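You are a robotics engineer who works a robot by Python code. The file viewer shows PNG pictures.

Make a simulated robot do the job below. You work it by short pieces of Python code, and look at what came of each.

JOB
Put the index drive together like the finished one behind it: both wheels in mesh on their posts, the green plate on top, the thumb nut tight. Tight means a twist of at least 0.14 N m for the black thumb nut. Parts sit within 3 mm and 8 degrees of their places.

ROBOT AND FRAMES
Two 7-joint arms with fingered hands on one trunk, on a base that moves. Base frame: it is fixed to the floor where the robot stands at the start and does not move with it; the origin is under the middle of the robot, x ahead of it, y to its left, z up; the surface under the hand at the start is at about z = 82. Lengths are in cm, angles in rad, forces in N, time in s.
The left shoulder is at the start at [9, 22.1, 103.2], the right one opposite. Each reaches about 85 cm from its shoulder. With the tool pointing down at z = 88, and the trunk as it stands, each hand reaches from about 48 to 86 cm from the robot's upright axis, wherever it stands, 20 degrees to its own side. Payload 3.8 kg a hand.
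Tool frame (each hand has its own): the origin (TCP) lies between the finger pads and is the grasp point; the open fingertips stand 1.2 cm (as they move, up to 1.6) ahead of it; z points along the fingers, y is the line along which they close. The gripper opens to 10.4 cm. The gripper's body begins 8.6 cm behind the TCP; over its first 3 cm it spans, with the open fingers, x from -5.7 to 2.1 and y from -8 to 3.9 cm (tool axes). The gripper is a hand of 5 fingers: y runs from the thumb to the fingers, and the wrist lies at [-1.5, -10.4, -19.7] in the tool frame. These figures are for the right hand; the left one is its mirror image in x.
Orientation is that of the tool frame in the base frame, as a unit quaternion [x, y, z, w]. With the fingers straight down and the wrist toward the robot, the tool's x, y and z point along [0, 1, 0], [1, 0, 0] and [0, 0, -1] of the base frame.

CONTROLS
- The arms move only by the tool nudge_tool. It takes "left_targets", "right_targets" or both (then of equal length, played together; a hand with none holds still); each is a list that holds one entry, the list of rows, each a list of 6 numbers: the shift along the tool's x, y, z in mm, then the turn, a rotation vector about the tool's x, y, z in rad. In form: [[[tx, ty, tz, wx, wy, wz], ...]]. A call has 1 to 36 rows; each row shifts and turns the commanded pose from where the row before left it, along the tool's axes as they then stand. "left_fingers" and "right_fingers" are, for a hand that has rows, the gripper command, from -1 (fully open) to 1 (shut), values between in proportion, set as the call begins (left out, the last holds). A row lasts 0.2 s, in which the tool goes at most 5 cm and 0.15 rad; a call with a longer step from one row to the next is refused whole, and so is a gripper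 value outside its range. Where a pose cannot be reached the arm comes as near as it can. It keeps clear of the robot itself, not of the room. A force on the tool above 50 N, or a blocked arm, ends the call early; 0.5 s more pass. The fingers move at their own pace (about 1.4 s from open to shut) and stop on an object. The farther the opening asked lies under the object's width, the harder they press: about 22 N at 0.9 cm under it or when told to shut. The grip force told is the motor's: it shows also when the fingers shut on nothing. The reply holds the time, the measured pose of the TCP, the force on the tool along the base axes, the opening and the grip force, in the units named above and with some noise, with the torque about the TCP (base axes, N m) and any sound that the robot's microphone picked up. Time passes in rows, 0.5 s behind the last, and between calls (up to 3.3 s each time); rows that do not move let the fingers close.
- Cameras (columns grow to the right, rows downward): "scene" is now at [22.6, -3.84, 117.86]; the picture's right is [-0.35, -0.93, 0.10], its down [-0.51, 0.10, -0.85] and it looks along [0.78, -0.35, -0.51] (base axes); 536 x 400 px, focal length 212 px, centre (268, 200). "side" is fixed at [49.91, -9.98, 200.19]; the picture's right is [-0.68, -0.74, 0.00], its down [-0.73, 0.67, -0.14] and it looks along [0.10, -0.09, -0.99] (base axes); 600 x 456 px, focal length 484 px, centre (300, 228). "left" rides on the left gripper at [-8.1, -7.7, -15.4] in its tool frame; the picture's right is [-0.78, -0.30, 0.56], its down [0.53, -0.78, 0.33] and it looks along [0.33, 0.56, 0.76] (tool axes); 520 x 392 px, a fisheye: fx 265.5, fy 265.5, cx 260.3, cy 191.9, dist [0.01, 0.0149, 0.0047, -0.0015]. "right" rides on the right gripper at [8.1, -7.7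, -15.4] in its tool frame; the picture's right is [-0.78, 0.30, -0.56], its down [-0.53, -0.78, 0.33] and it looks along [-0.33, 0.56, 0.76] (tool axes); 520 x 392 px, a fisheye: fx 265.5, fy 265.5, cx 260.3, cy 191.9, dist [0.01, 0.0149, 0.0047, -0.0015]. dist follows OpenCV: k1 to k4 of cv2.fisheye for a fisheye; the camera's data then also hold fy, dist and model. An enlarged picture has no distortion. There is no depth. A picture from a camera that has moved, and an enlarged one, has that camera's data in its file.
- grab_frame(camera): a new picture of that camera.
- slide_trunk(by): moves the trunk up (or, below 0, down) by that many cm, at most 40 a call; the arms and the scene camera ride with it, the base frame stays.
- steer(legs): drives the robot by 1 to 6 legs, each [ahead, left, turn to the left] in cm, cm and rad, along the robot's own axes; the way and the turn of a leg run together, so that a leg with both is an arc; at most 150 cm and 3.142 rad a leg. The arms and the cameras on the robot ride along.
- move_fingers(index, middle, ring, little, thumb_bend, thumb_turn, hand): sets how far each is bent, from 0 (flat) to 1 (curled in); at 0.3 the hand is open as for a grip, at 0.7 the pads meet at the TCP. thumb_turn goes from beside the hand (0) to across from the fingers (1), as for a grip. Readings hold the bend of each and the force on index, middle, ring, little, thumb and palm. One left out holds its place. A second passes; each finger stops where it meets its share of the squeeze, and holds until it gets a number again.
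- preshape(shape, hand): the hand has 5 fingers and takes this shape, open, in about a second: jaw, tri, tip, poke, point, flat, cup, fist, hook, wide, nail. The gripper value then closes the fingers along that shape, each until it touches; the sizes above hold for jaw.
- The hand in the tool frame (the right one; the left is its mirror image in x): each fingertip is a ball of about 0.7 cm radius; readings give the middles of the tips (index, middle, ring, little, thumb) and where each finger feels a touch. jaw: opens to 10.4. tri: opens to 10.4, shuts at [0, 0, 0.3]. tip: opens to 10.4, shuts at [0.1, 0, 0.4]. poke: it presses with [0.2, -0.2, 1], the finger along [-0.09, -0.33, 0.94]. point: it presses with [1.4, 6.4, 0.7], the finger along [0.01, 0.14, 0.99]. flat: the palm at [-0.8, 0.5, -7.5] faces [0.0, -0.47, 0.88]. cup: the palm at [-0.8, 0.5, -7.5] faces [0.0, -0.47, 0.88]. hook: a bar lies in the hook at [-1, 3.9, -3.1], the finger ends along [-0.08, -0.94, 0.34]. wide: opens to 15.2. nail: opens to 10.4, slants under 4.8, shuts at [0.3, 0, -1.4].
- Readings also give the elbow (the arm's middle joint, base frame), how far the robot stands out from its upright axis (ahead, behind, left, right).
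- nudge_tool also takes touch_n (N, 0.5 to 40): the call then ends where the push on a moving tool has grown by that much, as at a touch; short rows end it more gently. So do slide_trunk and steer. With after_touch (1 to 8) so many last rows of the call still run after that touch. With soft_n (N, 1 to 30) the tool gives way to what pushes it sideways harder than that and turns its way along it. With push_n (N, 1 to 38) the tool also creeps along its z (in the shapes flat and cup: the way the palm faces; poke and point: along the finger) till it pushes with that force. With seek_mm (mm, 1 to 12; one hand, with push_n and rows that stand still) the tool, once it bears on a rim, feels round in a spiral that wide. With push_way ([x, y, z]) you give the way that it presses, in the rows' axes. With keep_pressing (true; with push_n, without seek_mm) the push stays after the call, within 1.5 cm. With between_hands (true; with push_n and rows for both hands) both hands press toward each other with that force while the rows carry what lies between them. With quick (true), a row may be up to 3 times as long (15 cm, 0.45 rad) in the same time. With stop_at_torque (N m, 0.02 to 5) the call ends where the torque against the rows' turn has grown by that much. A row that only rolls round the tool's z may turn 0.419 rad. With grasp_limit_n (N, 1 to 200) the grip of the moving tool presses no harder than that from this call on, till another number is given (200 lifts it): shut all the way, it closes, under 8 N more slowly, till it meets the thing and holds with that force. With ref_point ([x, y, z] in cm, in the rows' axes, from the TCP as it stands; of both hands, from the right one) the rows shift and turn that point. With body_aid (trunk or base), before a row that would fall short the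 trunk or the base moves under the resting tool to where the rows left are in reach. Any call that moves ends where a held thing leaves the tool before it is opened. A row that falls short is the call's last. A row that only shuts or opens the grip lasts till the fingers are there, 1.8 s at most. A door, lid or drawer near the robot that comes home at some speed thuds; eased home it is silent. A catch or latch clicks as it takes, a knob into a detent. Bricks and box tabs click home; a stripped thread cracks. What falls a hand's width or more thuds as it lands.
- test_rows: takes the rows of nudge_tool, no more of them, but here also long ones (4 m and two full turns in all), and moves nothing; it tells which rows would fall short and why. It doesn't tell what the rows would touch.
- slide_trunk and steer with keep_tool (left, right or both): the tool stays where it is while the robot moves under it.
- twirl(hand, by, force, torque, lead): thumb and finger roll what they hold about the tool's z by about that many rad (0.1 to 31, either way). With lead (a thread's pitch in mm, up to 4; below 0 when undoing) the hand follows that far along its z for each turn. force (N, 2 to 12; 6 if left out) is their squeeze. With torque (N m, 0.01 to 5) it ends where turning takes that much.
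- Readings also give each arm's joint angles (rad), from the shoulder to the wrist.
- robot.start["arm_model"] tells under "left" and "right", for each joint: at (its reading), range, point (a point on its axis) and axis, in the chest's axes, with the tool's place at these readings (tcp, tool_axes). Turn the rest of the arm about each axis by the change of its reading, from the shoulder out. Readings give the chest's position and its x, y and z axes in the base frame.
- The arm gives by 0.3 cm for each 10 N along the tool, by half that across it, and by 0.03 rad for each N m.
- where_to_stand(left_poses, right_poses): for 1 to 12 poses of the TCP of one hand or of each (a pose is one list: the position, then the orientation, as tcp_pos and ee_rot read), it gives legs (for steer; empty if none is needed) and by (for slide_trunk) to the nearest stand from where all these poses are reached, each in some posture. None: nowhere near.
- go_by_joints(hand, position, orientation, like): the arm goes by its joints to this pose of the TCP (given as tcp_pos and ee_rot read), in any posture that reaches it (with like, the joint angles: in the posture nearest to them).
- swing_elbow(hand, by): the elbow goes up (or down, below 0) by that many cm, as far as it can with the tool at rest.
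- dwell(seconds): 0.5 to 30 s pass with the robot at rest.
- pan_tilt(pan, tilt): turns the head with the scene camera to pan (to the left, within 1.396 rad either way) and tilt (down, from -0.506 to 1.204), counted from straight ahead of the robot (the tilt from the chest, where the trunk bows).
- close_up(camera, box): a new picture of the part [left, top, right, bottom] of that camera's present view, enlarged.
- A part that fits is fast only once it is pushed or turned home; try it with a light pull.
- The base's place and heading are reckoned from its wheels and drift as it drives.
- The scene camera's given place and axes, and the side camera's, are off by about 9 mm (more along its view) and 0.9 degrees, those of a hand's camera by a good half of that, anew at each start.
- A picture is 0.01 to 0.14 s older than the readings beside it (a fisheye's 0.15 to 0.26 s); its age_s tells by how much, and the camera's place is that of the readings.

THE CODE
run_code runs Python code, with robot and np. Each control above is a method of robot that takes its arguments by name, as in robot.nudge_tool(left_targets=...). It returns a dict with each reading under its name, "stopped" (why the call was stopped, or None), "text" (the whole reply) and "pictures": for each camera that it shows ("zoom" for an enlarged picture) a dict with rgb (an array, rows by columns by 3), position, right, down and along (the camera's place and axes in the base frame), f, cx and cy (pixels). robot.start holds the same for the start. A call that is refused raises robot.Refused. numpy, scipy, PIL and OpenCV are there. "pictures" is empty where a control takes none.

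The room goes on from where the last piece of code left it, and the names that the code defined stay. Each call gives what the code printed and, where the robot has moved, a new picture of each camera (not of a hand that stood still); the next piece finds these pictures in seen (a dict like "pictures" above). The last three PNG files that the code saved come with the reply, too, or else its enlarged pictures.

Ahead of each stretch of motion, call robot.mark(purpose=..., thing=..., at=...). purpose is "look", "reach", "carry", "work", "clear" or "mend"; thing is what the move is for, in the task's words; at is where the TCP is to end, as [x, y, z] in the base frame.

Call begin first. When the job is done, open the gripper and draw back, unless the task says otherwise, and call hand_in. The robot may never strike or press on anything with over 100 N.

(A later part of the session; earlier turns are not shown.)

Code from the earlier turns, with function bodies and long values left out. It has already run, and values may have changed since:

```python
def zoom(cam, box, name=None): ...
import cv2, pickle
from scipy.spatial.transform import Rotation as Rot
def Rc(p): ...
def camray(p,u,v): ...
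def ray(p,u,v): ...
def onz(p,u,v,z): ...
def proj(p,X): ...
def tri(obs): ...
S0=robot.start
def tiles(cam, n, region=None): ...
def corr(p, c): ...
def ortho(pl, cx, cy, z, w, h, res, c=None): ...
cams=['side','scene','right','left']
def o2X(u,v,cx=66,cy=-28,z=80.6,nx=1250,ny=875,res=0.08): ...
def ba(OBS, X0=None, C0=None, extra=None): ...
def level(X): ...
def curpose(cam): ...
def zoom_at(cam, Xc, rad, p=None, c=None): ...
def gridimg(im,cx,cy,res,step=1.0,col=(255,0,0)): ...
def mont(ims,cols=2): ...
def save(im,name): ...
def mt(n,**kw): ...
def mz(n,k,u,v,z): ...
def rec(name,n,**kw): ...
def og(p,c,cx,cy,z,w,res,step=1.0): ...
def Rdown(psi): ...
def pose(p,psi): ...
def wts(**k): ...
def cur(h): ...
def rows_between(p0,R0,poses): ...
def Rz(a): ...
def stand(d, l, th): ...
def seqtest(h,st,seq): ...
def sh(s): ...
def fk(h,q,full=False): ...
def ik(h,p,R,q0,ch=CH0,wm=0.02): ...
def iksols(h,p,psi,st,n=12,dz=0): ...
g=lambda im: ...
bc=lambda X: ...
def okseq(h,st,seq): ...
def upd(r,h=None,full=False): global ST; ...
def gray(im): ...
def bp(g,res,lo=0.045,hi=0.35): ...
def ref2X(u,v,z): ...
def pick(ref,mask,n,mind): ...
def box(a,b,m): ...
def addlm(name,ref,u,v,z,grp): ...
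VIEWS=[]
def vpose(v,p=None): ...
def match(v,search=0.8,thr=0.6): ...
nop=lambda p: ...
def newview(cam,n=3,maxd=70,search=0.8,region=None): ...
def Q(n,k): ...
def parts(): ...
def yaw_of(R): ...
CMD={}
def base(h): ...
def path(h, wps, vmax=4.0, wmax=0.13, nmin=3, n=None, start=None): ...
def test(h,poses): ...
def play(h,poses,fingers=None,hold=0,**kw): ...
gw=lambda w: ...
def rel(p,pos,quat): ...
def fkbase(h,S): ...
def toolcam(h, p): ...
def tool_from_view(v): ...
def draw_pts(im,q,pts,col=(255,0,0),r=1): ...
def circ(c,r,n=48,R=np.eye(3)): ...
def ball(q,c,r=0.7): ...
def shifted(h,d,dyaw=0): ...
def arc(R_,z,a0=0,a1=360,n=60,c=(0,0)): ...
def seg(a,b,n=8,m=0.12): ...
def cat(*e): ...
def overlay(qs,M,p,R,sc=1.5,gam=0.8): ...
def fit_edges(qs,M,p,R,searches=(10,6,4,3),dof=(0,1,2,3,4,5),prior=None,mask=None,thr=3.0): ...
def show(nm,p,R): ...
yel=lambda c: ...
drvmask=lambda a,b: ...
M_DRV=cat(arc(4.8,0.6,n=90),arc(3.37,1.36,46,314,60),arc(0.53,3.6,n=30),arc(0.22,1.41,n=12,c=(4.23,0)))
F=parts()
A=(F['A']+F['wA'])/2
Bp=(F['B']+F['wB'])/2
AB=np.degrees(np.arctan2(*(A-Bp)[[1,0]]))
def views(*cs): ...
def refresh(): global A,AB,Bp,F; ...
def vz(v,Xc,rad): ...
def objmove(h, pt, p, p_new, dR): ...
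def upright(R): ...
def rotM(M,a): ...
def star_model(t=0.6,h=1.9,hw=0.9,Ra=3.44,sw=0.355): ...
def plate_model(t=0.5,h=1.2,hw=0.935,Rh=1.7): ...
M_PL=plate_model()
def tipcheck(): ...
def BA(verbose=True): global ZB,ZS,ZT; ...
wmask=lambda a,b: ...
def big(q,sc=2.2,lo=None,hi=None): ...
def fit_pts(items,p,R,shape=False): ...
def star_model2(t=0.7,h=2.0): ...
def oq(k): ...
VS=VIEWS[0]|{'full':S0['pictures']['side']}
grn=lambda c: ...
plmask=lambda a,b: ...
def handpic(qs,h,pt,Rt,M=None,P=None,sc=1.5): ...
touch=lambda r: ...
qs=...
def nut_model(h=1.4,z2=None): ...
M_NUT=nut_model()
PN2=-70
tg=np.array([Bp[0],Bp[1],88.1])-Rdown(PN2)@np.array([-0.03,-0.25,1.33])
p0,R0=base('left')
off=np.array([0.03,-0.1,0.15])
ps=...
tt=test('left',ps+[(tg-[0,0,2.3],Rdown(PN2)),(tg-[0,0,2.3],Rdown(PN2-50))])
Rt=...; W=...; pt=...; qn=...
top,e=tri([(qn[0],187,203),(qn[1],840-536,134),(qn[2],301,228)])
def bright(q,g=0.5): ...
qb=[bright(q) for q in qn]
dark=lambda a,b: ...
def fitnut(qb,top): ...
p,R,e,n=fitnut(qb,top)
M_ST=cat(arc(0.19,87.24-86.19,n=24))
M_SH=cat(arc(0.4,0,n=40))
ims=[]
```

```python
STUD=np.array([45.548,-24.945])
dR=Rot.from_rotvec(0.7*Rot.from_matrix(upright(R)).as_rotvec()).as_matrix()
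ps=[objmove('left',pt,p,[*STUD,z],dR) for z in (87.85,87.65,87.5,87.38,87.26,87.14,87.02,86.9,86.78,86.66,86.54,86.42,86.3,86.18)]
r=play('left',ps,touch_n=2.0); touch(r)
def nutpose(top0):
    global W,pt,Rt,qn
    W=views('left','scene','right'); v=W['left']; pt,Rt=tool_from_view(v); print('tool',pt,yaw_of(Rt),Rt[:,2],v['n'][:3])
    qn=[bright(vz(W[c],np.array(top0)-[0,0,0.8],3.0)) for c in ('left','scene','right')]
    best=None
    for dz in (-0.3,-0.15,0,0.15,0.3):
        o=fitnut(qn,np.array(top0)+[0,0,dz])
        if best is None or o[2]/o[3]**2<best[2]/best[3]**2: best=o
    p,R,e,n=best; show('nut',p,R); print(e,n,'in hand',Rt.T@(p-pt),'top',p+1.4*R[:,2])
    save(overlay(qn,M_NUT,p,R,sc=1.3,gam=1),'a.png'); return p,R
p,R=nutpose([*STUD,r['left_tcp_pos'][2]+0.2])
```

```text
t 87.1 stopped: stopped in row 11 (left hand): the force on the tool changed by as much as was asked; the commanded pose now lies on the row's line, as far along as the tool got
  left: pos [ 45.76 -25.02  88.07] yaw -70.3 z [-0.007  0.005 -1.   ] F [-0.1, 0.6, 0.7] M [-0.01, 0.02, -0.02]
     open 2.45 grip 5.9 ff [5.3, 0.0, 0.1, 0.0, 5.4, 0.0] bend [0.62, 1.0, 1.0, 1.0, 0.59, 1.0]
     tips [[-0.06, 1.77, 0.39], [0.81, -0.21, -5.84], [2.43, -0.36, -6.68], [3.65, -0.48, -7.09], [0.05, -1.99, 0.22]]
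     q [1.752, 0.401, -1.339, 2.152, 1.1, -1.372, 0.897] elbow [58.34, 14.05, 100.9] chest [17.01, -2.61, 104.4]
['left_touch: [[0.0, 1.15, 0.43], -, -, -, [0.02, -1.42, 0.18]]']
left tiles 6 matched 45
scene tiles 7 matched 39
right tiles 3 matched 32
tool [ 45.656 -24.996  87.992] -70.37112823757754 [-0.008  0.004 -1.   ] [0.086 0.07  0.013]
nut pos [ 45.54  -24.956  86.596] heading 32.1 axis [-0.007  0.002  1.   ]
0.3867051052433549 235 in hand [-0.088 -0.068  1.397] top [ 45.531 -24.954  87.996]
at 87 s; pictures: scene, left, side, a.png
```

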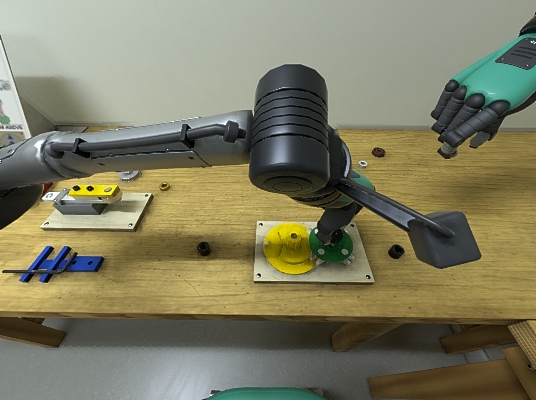

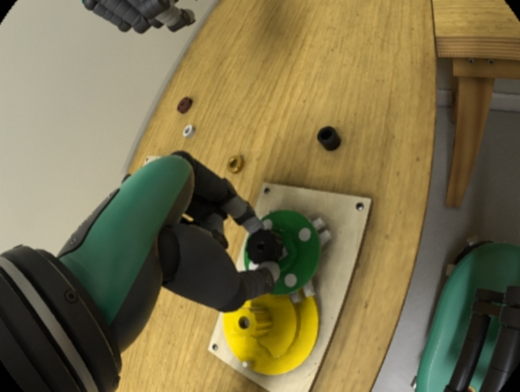

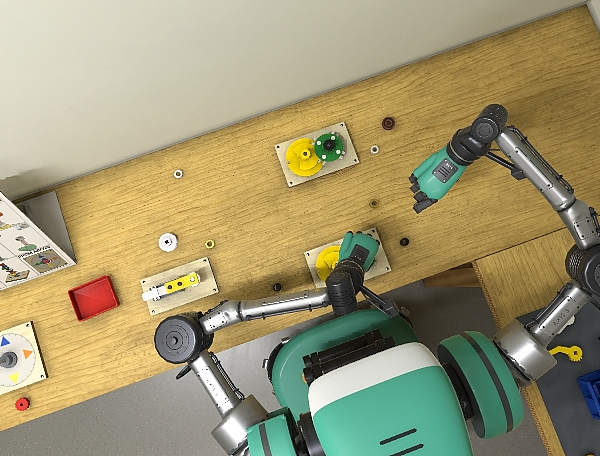

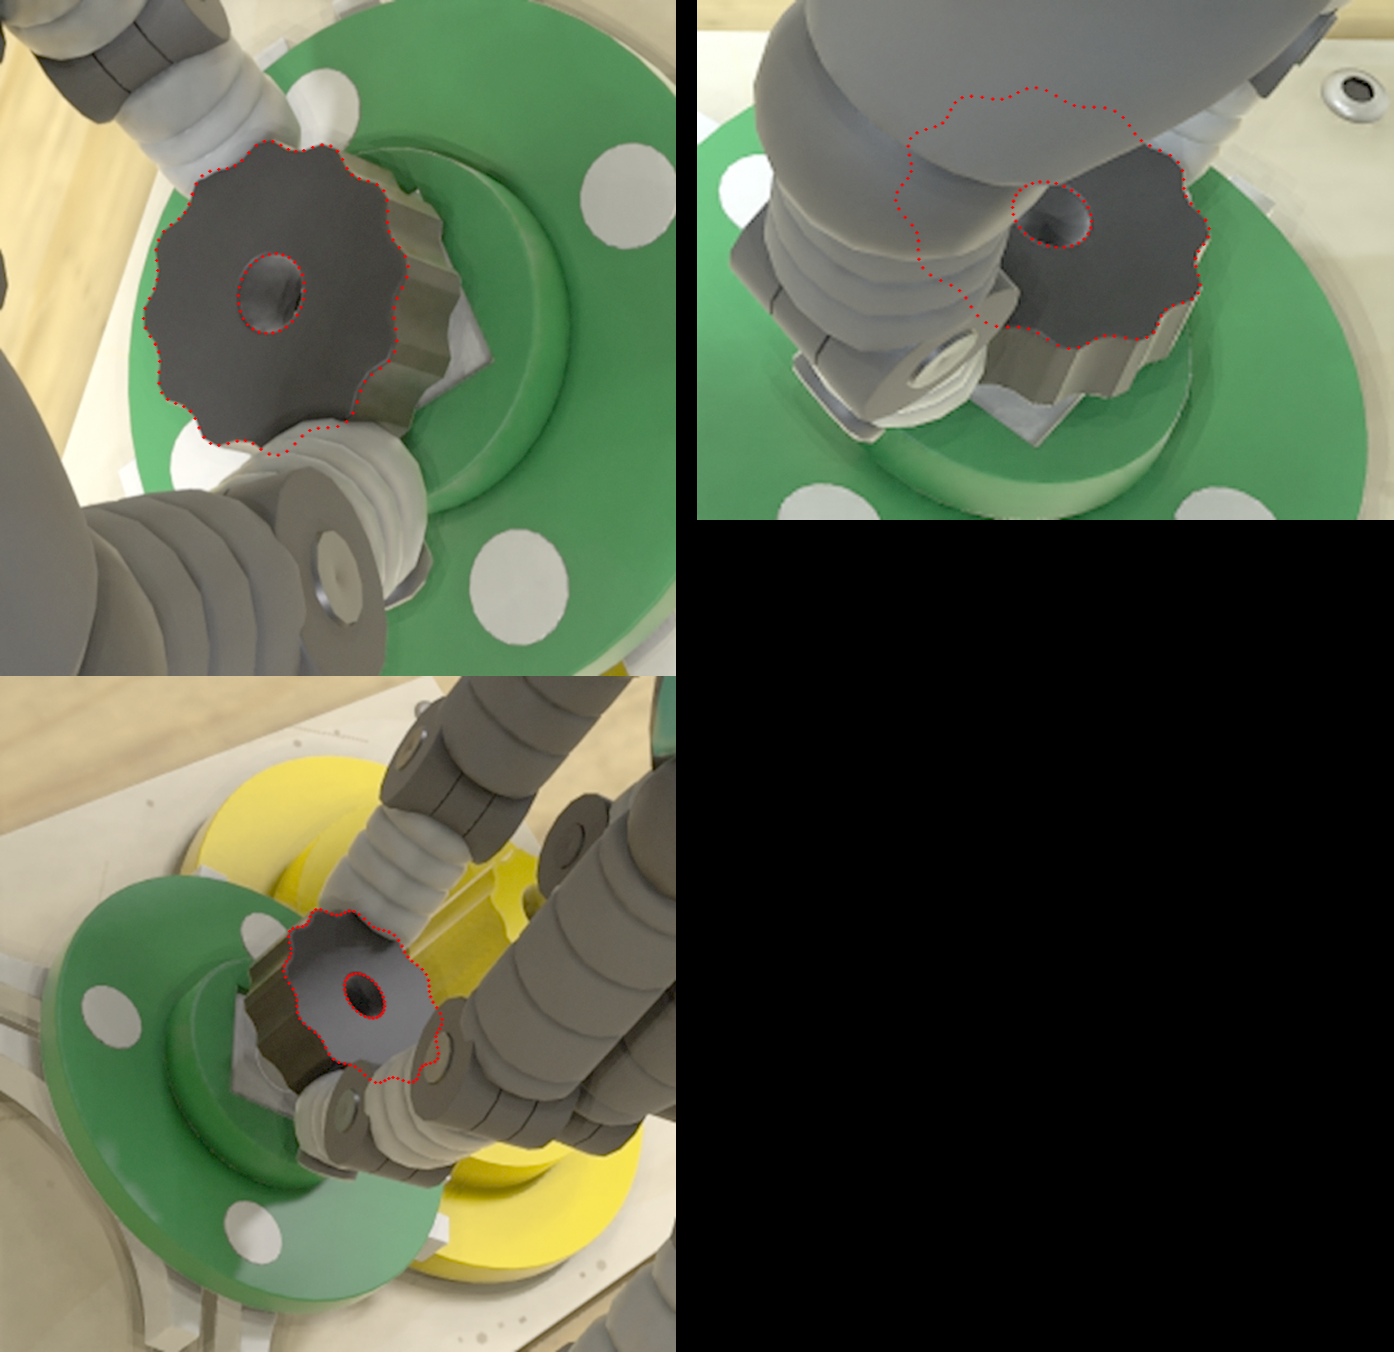

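```python
robot.mark(purpose='work',thing='black thumb nut',at=[float(STUD[0]),float(STUD[1]),87.6])
r=robot.twirl(hand='left',by=12.6,force=6,torque=0.2,lead=1.0); upd(r,'left'); CMD.pop('left',None)
print(r['text'][:600])
p,R=nutpose([*STUD,87.8])
```

```text
t 127.0 stopped: None
  left: pos [ 45.69 -24.91  87.94] yaw -70.3 z [-0.007  0.003 -1.   ] F [0.1, -0.3, -0.2] M [0.01, -0.02, 0.01]
     open 3.37 grip 0.0 ff [0.1, 0.0, 0.0, 0.1, 0.0, 0.0] bend [0.58, 0.96, 0.97, 0.99, 0.56, 1.0]
     tips [[-0.14, 2.21, 0.36], [0.69, -0.22, -5.12], [2.59, -0.63, -5.92], [3.69, -0.71, -6.57], [0.18, -2.38, 0.24]]
     q [1.749, 0.403, -1.342, 2.154, 1.094, -1.37, 0.899] elbow [58.06, 14.12, 101.09] chest [17.0, -2.59, 104.4]
time: 127.0
left_tcp_pos: [45.69, -24.91, 87.94]
left_ee_rot: [0.985, 0.171, -0.003, -0.002]
left_contact_force: [0.1, -0.3, -0.2]
left_moment: [0.01, -0.02, 0.01]
left_opening: 3.37
left_gripper_force: 0.0
left_shape: tip
left_bend: [0.58, 0.96, 0.97, 0.99, 0.56, 1.0]
left_finger forces: [0.1, 0.0, 0.0, 0.1, 0.0, 0.0]
left_fingertips: [[-0.14, 2.21, 0.36], [0.69, -0.22, -5.12], [2.59, -0.63, -5.92], [3.69, -0.71, -6.57], [0.18, -2.38, 0.24]]
left_joint angles: [1.749, 0.403, -1.342, 2.154, 1.094, -1.37, 0.899]
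left_elbow: [58.06, 14.12, 101.09]
right_tcp_pos: [46.05, -43.82, 96.83]
right_ee_r
left tiles 4 matched 45
scene tiles 7 matched 36
right tiles 3 matched 32
tool [ 45.62  -24.915  87.939] -70.34566150797919 [-0.007  0.003 -1.   ] [-0.023 -0.02  -0.11 ]
nut pos [ 45.539 -24.954  86.314] heading 0.07 axis [-0.005  0.002  1.   ]
0.3731252323943271 260 in hand [-0.08   0.018  1.626] top [ 45.533 -24.951  87.714]
at 127 s; pictures: scene, left, side, a.png
```

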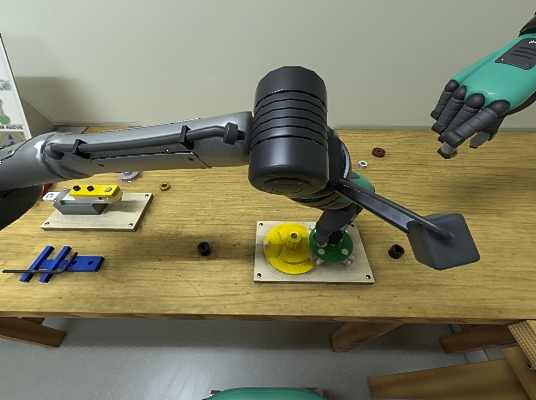

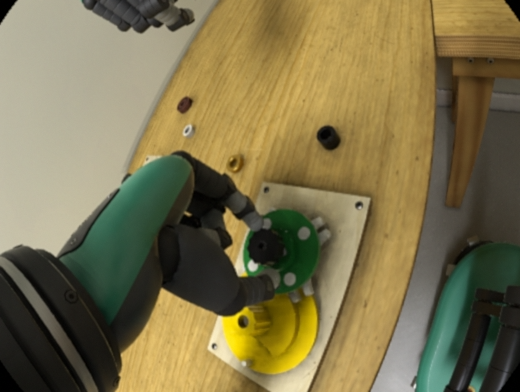

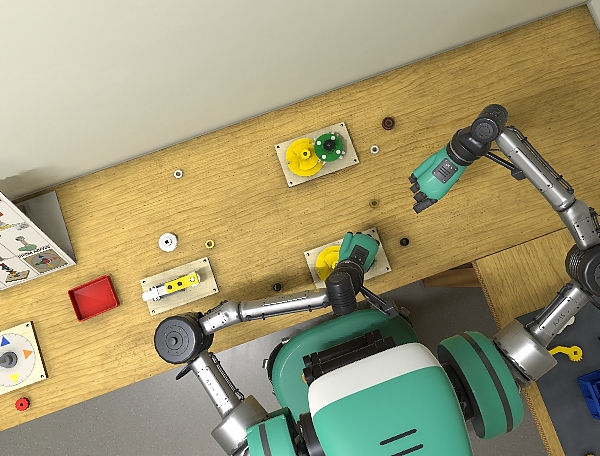

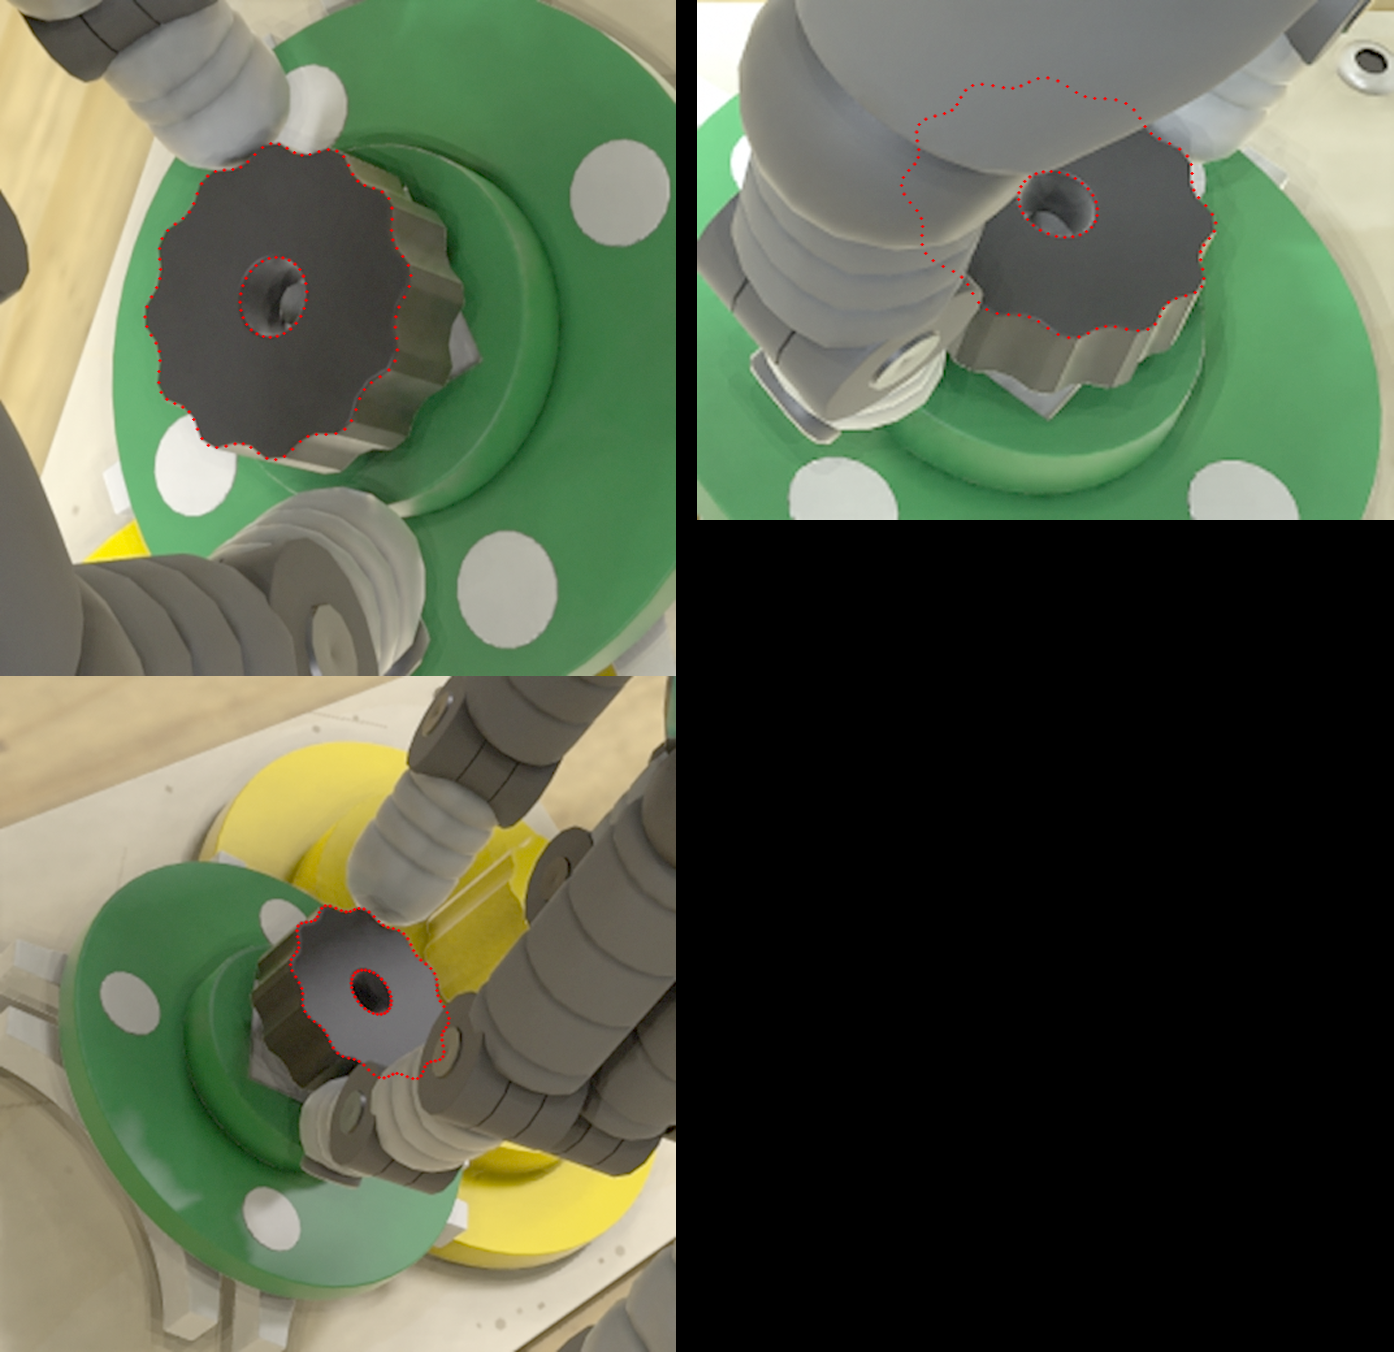

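```python
print({k:v for k,v in r.items() if k not in S0})
d=np.array([STUD[0],STUD[1],87.53])-pt+0.05*Rt[:,1]; print(d)
r=play('left',[shifted('left',d*0.6),shifted('left',d)])
r=robot.twirl(hand='left',by=9.0,force=6,torque=0.2,lead=1.5); upd(r,'left'); CMD.pop('left',None)
print({k:v for k,v in r.items() if k not in S0})
p,R=nutpose([*STUD,87.6])
```

```text
{'fingers rolled': 12.549, 'strokes': 20}
[-0.055 -0.077 -0.41 ]
t 127.8 stopped: None
  left: pos [ 45.63 -24.87  87.36] yaw -70.3 z [-0.007  0.003 -1.   ] F [0.0, -0.1, -0.3] M [0.0, -0.01, 0.0]
     open 3.01 grip 0.1 ff [0.1, 0.1, 0.1, 0.1, 0.0, 0.1] bend [0.57, 0.93, 0.95, 0.96, 0.59, 1.0]
     tips [[-0.02, 2.33, 0.42], [0.96, -0.36, -4.81], [2.45, -0.74, -5.5], [3.56, -0.84, -6.2], [-0.05, -2.34, 0.35]]
     q [1.742, 0.405, -1.351, 2.157, 1.082, -1.365, 0.902] elbow [58.18, 14.24, 100.45] chest [17.01, -2.59, 104.4]
     cmd [ 45.635 -24.987  87.53 ] err [-0.005  0.117 -0.17 ]
t 181.6 stopped: the twist at the wrist rose to the torque asked for
  left: pos [ 45.69 -24.91  87.54] yaw -49.14 z [-0.007  0.012 -1.   ] F [-0.1, -0.1, -0.8] M [-0.03, -0.01, 0.0]
     open 4.19 grip 0.1 ff [0.0, 0.0, 0.1, 0.0, 0.0, 0.1] bend [0.52, 0.93, 0.95, 0.96, 0.54, 1.0]
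     tips [[0.02, 2.9, 0.37], [0.87, -0.38, -4.66], [2.46, -0.7, -5.51], [3.56, -0.84, -6.2], [-0.19, -3.02, 0.28]]
     q [1.765, 0.29, -1.37, 2.154, 0.969, -1.621, 1.304] elbow [57.27, 10.74, 100.97] chest [17.02, -2.6, 104.36]
{'fingers rolled': 8.5, 'strokes': 14}
left tiles 6 matched 14
scene tiles 7 matched 37
right tiles 3 matched 33
tool [ 45.525 -24.81   87.531] -49.501624274680005 [-0.003  0.012 -1.   ] [-0.008  0.077 -0.177]
nut pos [ 45.468 -24.809  86.08 ] heading 19.35 axis [ 0.001 -0.008  1.   ]
0.36942186134245336 142 in hand [-0.05  -0.021  1.451] top [ 45.469 -24.821  87.48 ]
at 182 s; pictures: scene, left, side, a.png
```

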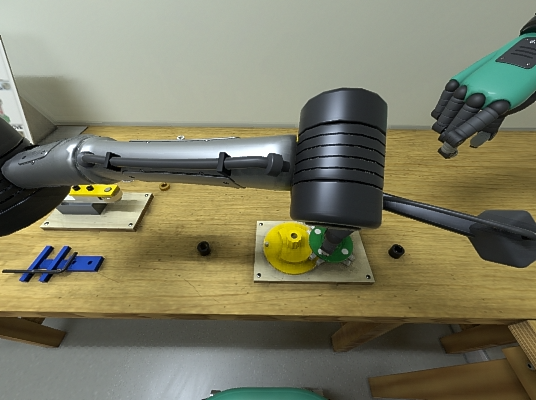

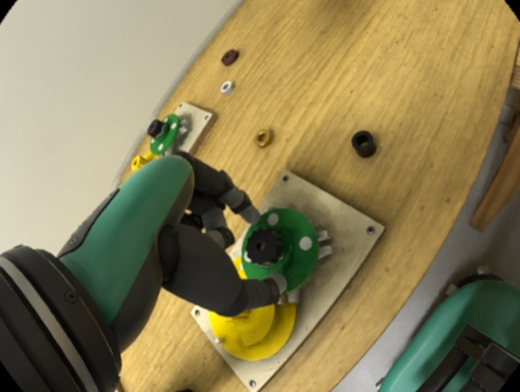

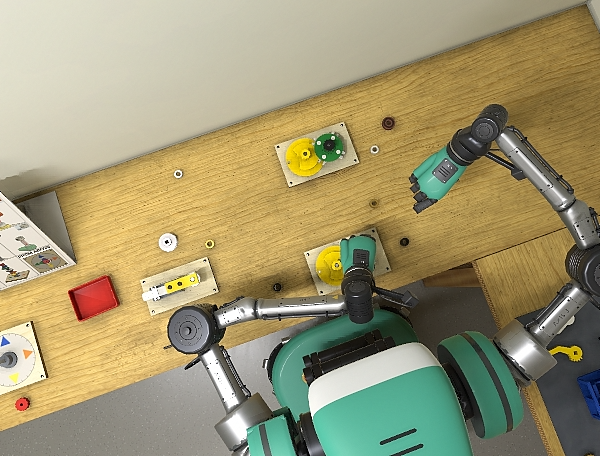

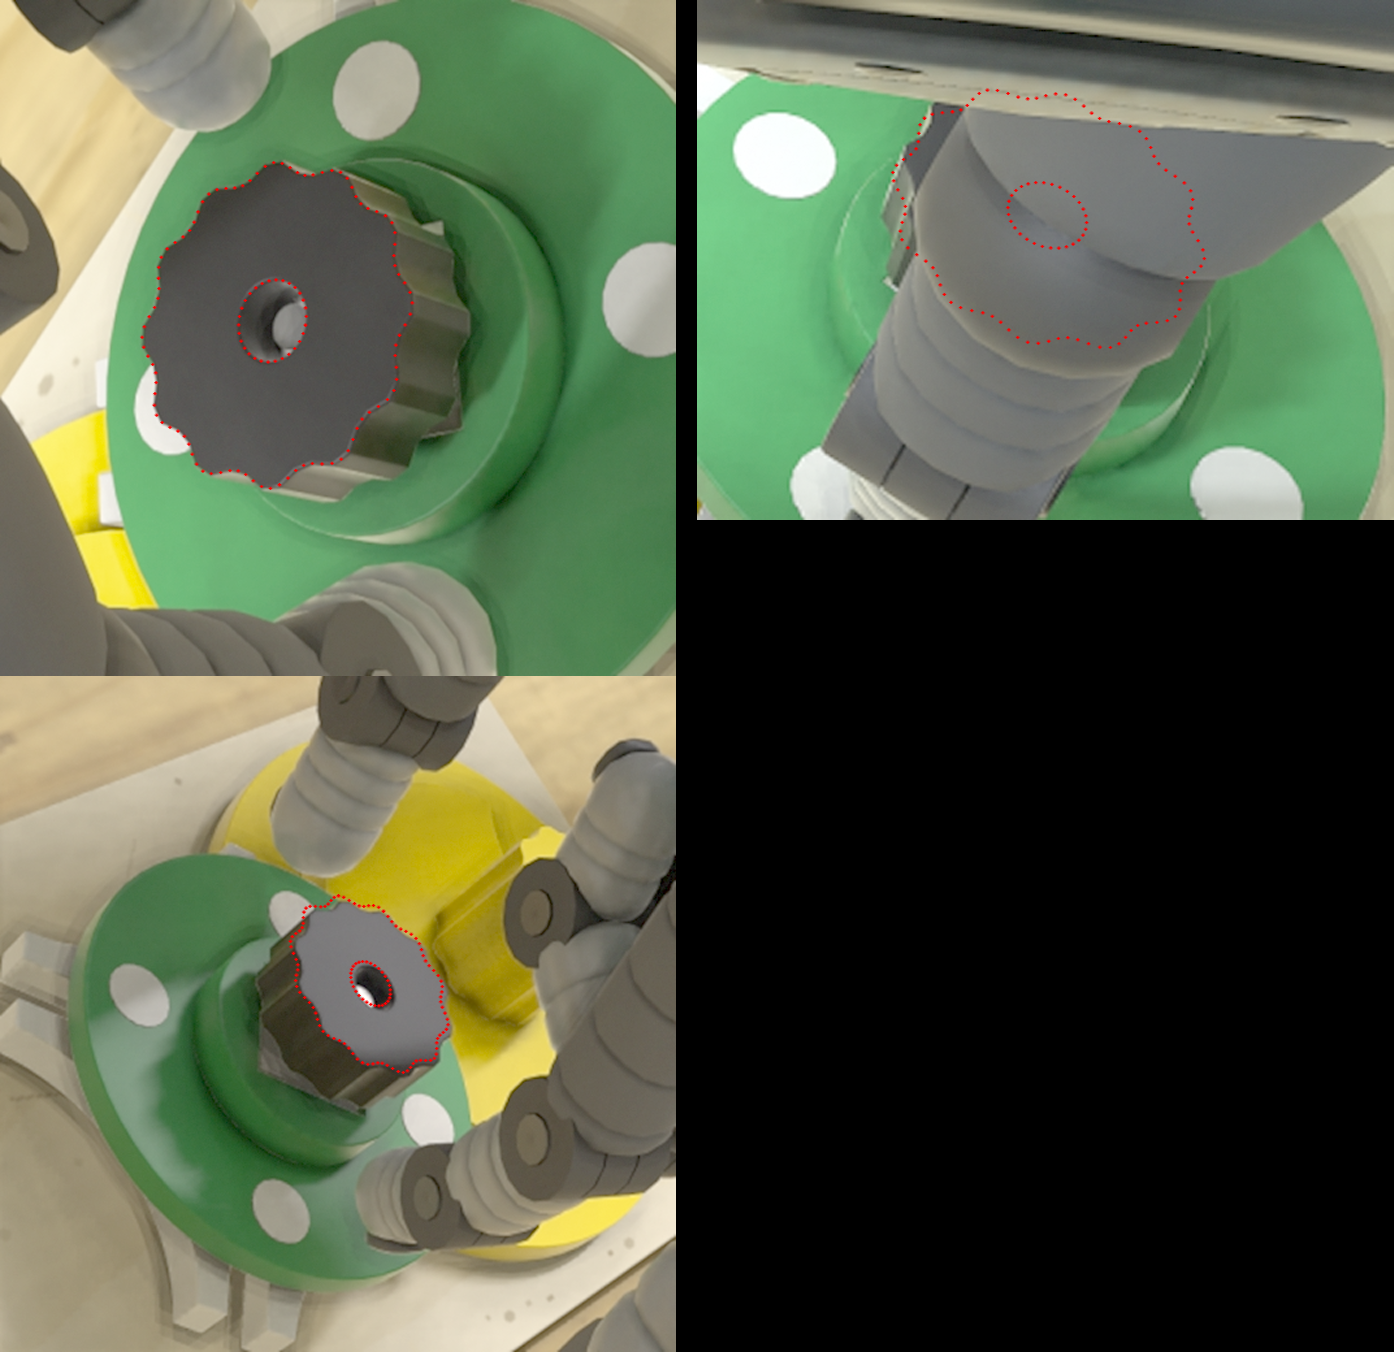

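```python
VIEWS[:]=[x for x in VIEWS if x is not W['left']]
VRt=W['right']
def nutyaw(init):
    q=bright(vz(VRt|{'full':curpose('right')},np.array([*STUD,87.0]),2.6))
    best=None
    for a in init:
        o=fit_edges([q],M_NUT,[*STUD,86.19],Rz(a),dof=(0,1,5),searches=(5,3,3),thr=1.5,mask=dark)
        if best is None or o[2]/o[3]**2<best[2]/best[3]**2: best=o
    show('   nut',best[0],best[1]); return q,best
q0,b0=nutyaw(range(0,30,5))
r=play('left',[],fingers=1.0,hold=1,grasp_limit_n=14); touch(r)
q1,b1=nutyaw([np.degrees(np.arctan2(b0[1][1,0],b0[1][0,0]))])
r=robot.nudge_tool(left_targets=[[[0,0,0,0,0,0.02]]*14],stop_at_torque=0.2); upd(r,'left'); touch(r); CMD.pop('left',None)
r=robot.dwell(seconds=0.5); upd(r,'left')
q2,b2=nutyaw([np.degrees(np.arctan2(b0[1][1,0],b0[1][0,0]))+a for a in (0,-5,-10)])
save(mont([overlay([q],M_NUT,b[0],b[1],sc=1.1,gam=1) for q,b in ((q0,b0),(q1,b1),(q2,b2))],3),'a.png')
```

```text
nut pos [ 45.53  -24.939  86.19 ] heading 17.55 axis [0. 0. 1.]
t 183.1 stopped: None
  left: pos [ 45.74 -25.1   87.45] yaw -49.14 z [-0.002  0.012 -1.   ] F [1.6, -0.5, 0.0] M [-0.05, -0.04, 0.04]
     open 1.77 grip 14.0 ff [15.3, 0.0, 0.1, 0.1, 13.1, 0.0] bend [0.61, 0.96, 0.98, 0.99, 0.61, 1.0]
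     tips [[-0.12, 1.74, 0.48], [0.89, -0.3, -5.11], [2.5, -0.7, -5.95], [3.41, -0.8, -6.58], [-0.07, -1.92, 0.27]]
     q [1.765, 0.29, -1.37, 2.152, 0.967, -1.621, 1.302] elbow [57.27, 10.74, 100.97] chest [17.05, -2.61, 104.36]
['left_touch: [[-0.07, 1.24, 0.48], -, -, -, [-0.02, -1.37, 0.3]]']
   nut pos [ 45.529 -24.91   86.19 ] heading 17.23 axis [0. 0. 1.]
t 187.8 stopped: None
  left: pos [ 45.82 -24.94  87.41] yaw -64.71 z [-0.006  0.009 -1.   ] F [5.1, 0.4, -0.3] M [-0.01, -0.02, 0.19]
     open 1.72 grip 13.9 ff [16.3, 0.1, 0.0, 0.0, 12.8, 0.0] bend [0.61, 1.0, 1.0, 1.0, 0.61, 1.0]
     tips [[-0.01, 1.65, 0.53], [0.84, -0.25, -5.82], [2.53, -0.47, -6.61], [3.68, -0.58, -7.04], [-0.07, -1.92, 0.27]]
     q [1.728, 0.374, -1.335, 2.159, 1.035, -1.449, 1.0] elbow [58.02, 13.45, 99.99] chest [17.18, -2.58, 104.17]
['left_touch: [[-0.12, 1.26, 0.52], -, -, -, [-0.1, -1.38, 0.29]]']
t 188.3 stopped: None
  left: pos [ 45.83 -24.94  87.41] yaw -64.71 z [-0.006  0.009 -1.   ] F [4.8, 1.1, -0.9] M [0.02, -0.03, 0.19]
     open 1.72 grip 13.9 ff [16.3, 0.1, 0.0, 0.1, 12.9, 0.1] bend [0.61, 1.0, 1.0, 1.0, 0.61, 1.0]
     tips [[-0.01, 1.65, 0.53], [0.84, -0.25, -5.82], [2.53, -0.47, -6.61], [3.68, -0.58, -7.04], [-0.07, -1.92, 0.27]]
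     q [1.728, 0.374, -1.335, 2.161, 1.035, -1.449, 1.0] elbow [58.02, 13.45, 99.99] chest [17.18, -2.58, 104.17]
   nut pos [ 45.463 -24.839  86.19 ] heading 16.96 axis [0. 0. 1.]
at 188 s; pictures: scene, left, side, a.png
```

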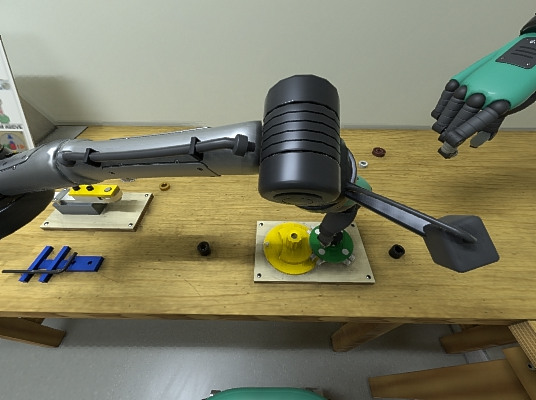

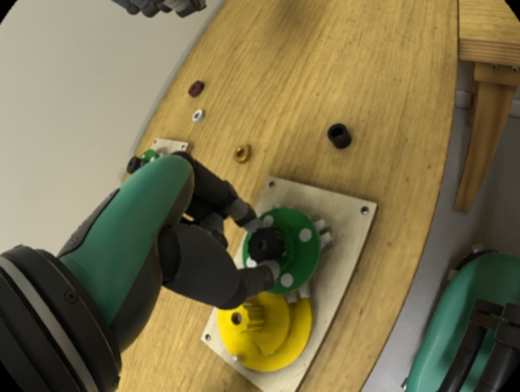

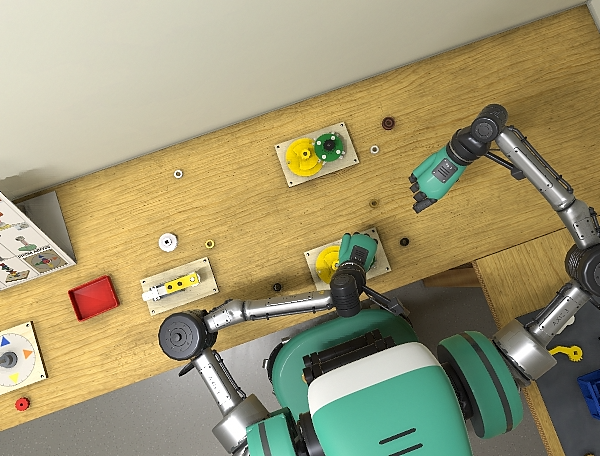

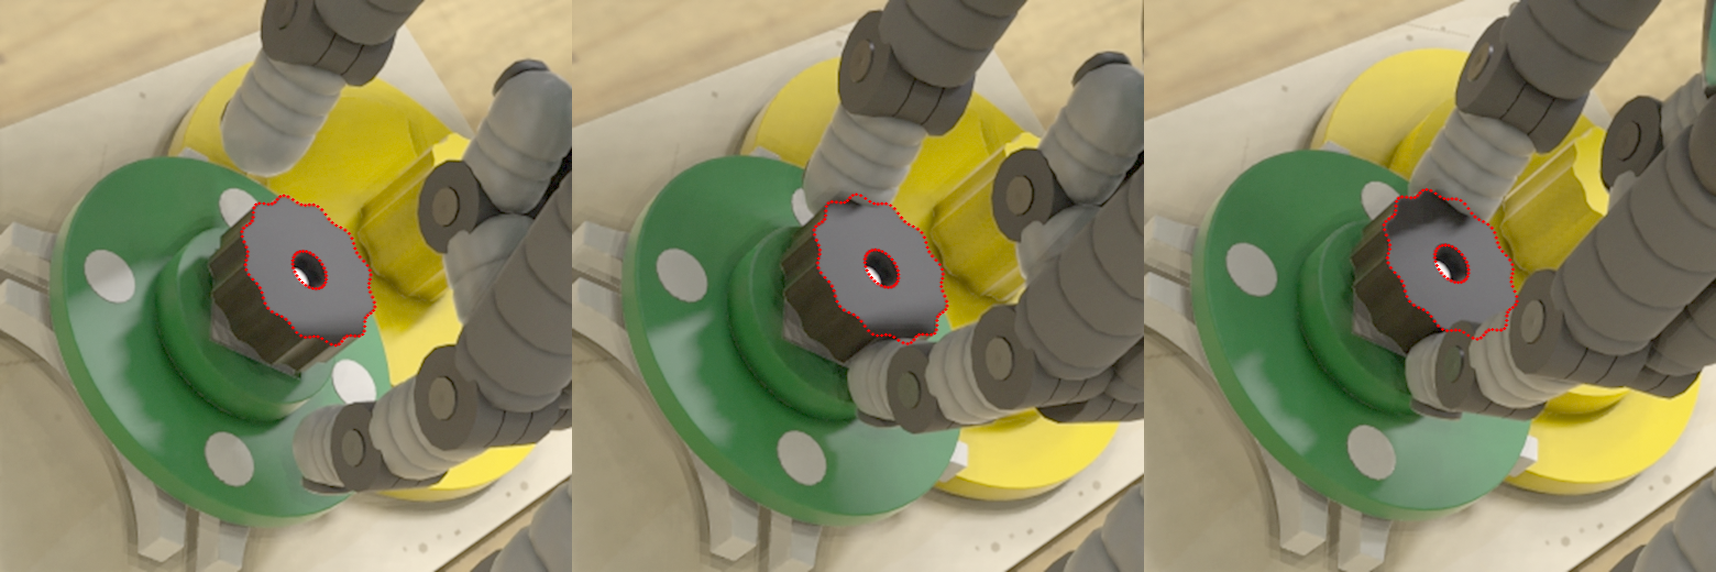

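```python
p0,R0=base('left')
END=[54,-3,101]
ps=[(p0,R0)]+[(p0+[0,0,dz],R0) for dz in (0.8,2.4,4.6)]
ps2=path('left',[(p0+[2.5,6,10],-61),(END,-50)],vmax=4.0,start=ps[-1])
tt=test('left',ps+ps2); print(tt.split('\n')[0])
if tt.startswith('every'):
    robot.mark(purpose='clear',thing='black thumb nut',at=END)
    r=play('left',ps,fingers=gw(4.6))
    rows=rows_between(*base('left'),ps2)+[[0.]*6]
    r=robot.nudge_tool(left_targets=[rows],right_targets=[[[0.]*6]*len(rows)],left_fingers=-1.0,right_fingers=-1.0); upd(r,['left','right'])
```

```text
every row is in reach
t 191.4 stopped: None
  left: pos [ 45.7 -24.8  92.2] yaw -65.4 z [-0.006  0.011 -1.   ] F [-0.2, 0.4, 0.8] M [0.05, -0.01, -0.03]
     open 4.53 grip 0.0 ff [0.0, 0.0, 0.2, 0.0, 0.0, 0.1] bend [0.52, 0.93, 0.95, 0.96, 0.52, 1.0]
     tips [[-0.01, 3.05, 0.41], [0.76, -0.34, -4.71], [2.58, -0.74, -5.52], [3.54, -0.76, -6.15], [0.05, -3.12, 0.22]]
     q [1.792, 0.347, -1.241, 2.126, 1.148, -1.51, 0.963] elbow [58.22, 12.49, 102.42] chest [17.05, -2.6, 104.19]
     cmd [ 45.83 -24.94  92.01] err [-0.13  0.14  0.19]
t 193.7 stopped: None
  left: pos [ 54.2   -3.3  101.05] yaw -50.48 z [-0.004  0.001 -1.   ] F [-0.7, -0.2, 0.2] M [0.03, 0.03, 0.0]
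     open 9.76 grip 0.0 ff [0.0, 0.0, 0.1, 0.1, 0.1, 0.0] bend [0.3, 0.93, 0.95, 0.96, 0.35, 0.97]
     tips [[0.0, 5.87, 0.22], [0.76, -0.34, -4.71], [2.58, -0.74, -5.52], [3.54, -0.76, -6.15], [-0.05, -5.9, 0.11]]
     q [1.772, 1.091, -0.778, 2.382, 1.611, -1.634, 0.775] elbow [52.53, 33.95, 103.86] chest [17.07, -2.61, 104.16]
  right: pos [ 46.02 -43.86  96.92] yaw 95.16 z [ 0.    -0.002 -1.   ] F [-0.6, 0.2, 0.1] M [0.0, -0.01, -0.03]
     open 9.53 grip 0.2 ff [0.0, 0.0, 0.0, 0.0, 0.1, 0.1] bend [0.33, 0.93, 0.95, 0.96, 0.33, 0.97]
     tips [[0.13, 5.38, 0.47], [-1.0, -0.31, -4.73], [-2.49, -0.67, -5.51], [-3.55, -0.73, -6.29], [-0.03, -6.02, 0.09]]
     q [-0.607, 2.077, 1.065, 1.541, 2.525, -1.696, -1.557] elbow [16.06, -52.18, 112.03] chest [17.07, -2.61, 104.16]
at 194 s; pictures: scene, right, left, side
```

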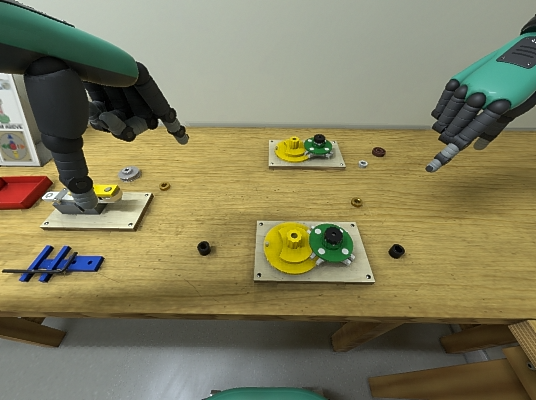

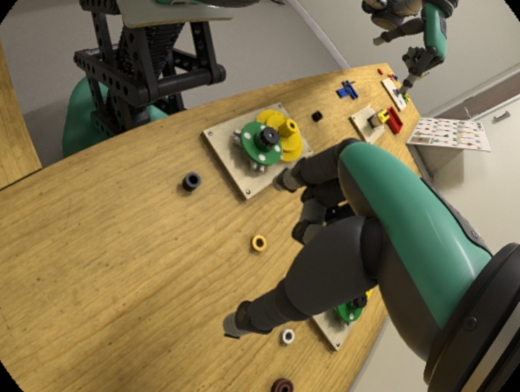

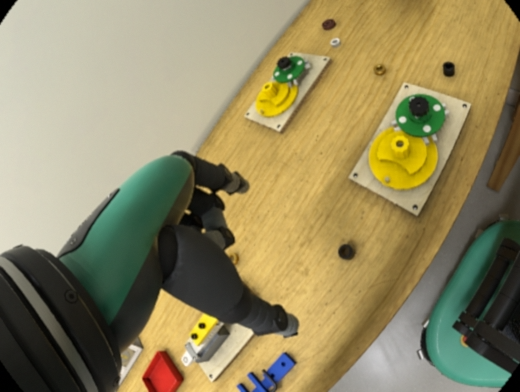

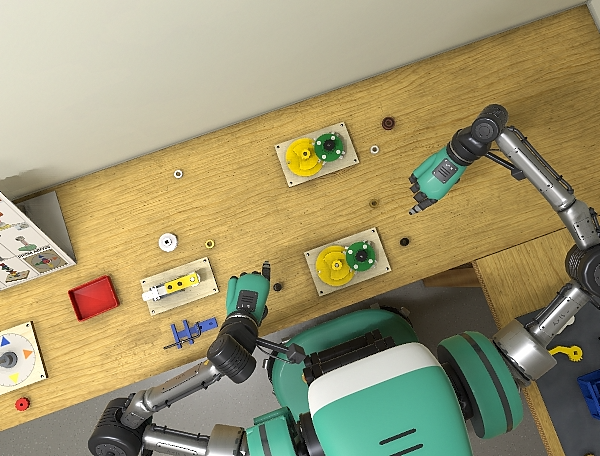

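```python
W=views('scene','right'); refresh()
vs_=[W['scene'],W['right'],VS]
mid=np.r_[(A[:2]+Bp[:2])/2,85]
qa=[vz(x,np.r_[A[:2],85],5.8) for x in vs_]; qb_=[vz(x,np.r_[Bp[:2],85.5],5.0) for x in vs_]
pd,Rd,e,n=fit_edges(qa,M_DRV,[A[0],A[1],83.33],Rz(AB),mask=drvmask,dof=(0,1,2,3,4)); show('driver',pd,Rd)
pin,e=tri([(q,*proj(q,pd+Rd@[4.23,0,1.41])[0]) for q in qa])
pp,Rp,e,n=fit_edges(qb_,M_PL,[Bp[0],Bp[1],84.9],Rz(22.7),mask=plmask); show('plate',pp,Rp)
pn,Rn,e,n=fitnut([bright(vz(x,np.r_[Bp[:2],87],2.6)) for x in vs_],np.r_[STUD,87.59]); show('nut',pn,Rn); print('nut top',pn[2]+1.4)
print('posts',A,Bp,AB)
qm=[Q('model',k) for k in cams]
mk=mt('model',side=(220,240),scene=(770,148),right=(251,673),left=(743,803))[0]; mn=mt('model',side=(381,181),scene=(976,153),right=(381,824),left=(905,734))[0]
show('model driver',*fit_edges(qm,M_DRV,mk-[0,0,3.6],Rz(AB),mask=drvmask,dof=(0,1,2,3,4))[:2]); print('model nut top',mn)
zo=vpose(VIEWS[0],zoom_at('side',mid,9)); zm=vpose(VIEWS[0],zoom_at('side',(mk+mn)/2-[0,0,2],9))
save(mont([ortho([zo],mid[0],mid[1],85,19,15,0.03),ortho([zm],*((mk+mn)/2)[:2],85,19,15,0.03),vz(W['scene'],mid,8)['rgb'],overlay(qa[:1],M_DRV,pd,Rd,sc=1.15)]),'a.png')
s0=S0['pictures']['side']['rgb']; s1=curpose('side')['rgb']
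save(cv2.resize(np.uint8(0.5*s0+0.5*s1),None,fx=1.8,fy=1.8),'b.png')
```

```text
scene tiles 7 matched 83
right tiles 3 matched 39
driver pos [ 47.852 -19.393  83.349] heading 67.48 axis [0.004 0.002 1.   ]
plate pos [ 45.559 -24.99   84.931] heading 22.78 axis [ 0.003 -0.002  1.   ]
nut pos [ 45.55  -24.941  86.182] heading 17.68 axis [-0.006 -0.001  1.   ]
nut top 87.58168059080349
posts [ 47.859 -19.408  84.837] [ 45.568 -24.932  85.628] 67.48062827701118
model driver pos [ 72.448 -31.839  83.341] heading 67.48 axis [0.005 0.001 1.   ]
model nut top [ 70.122 -37.325  87.588]
at 202 s; pictures: a.png, b.png
```

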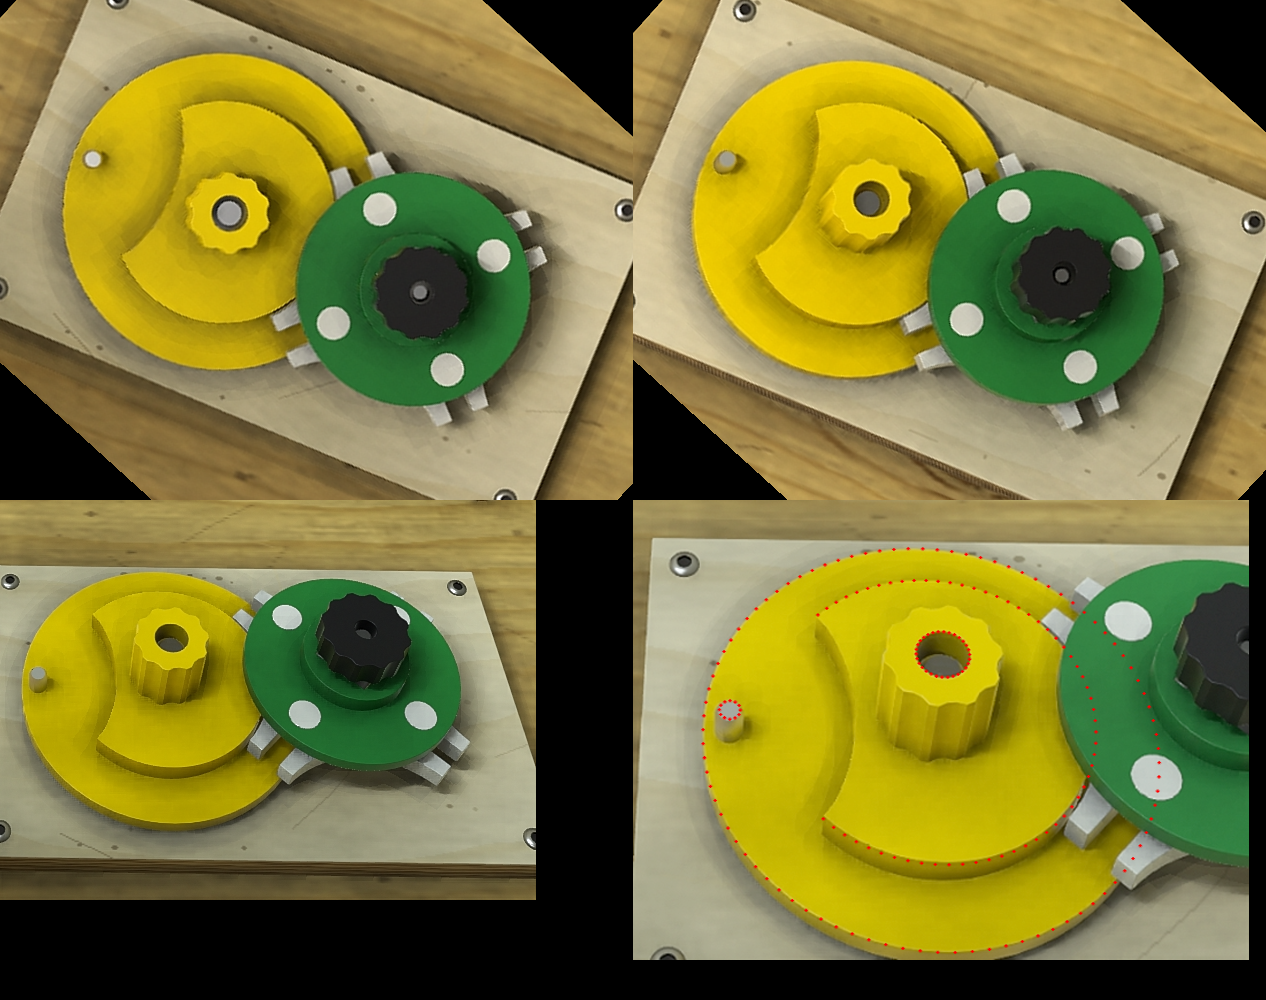

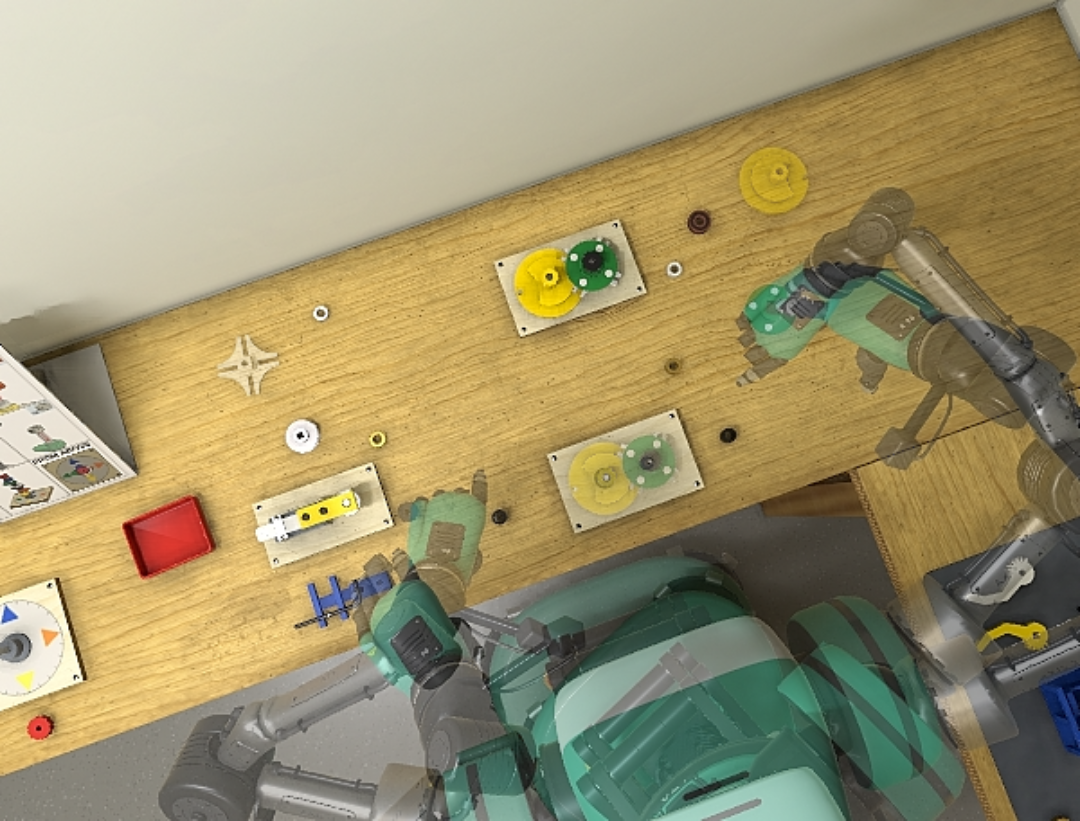

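Request:
hand_in()

```text
Handed in.
```

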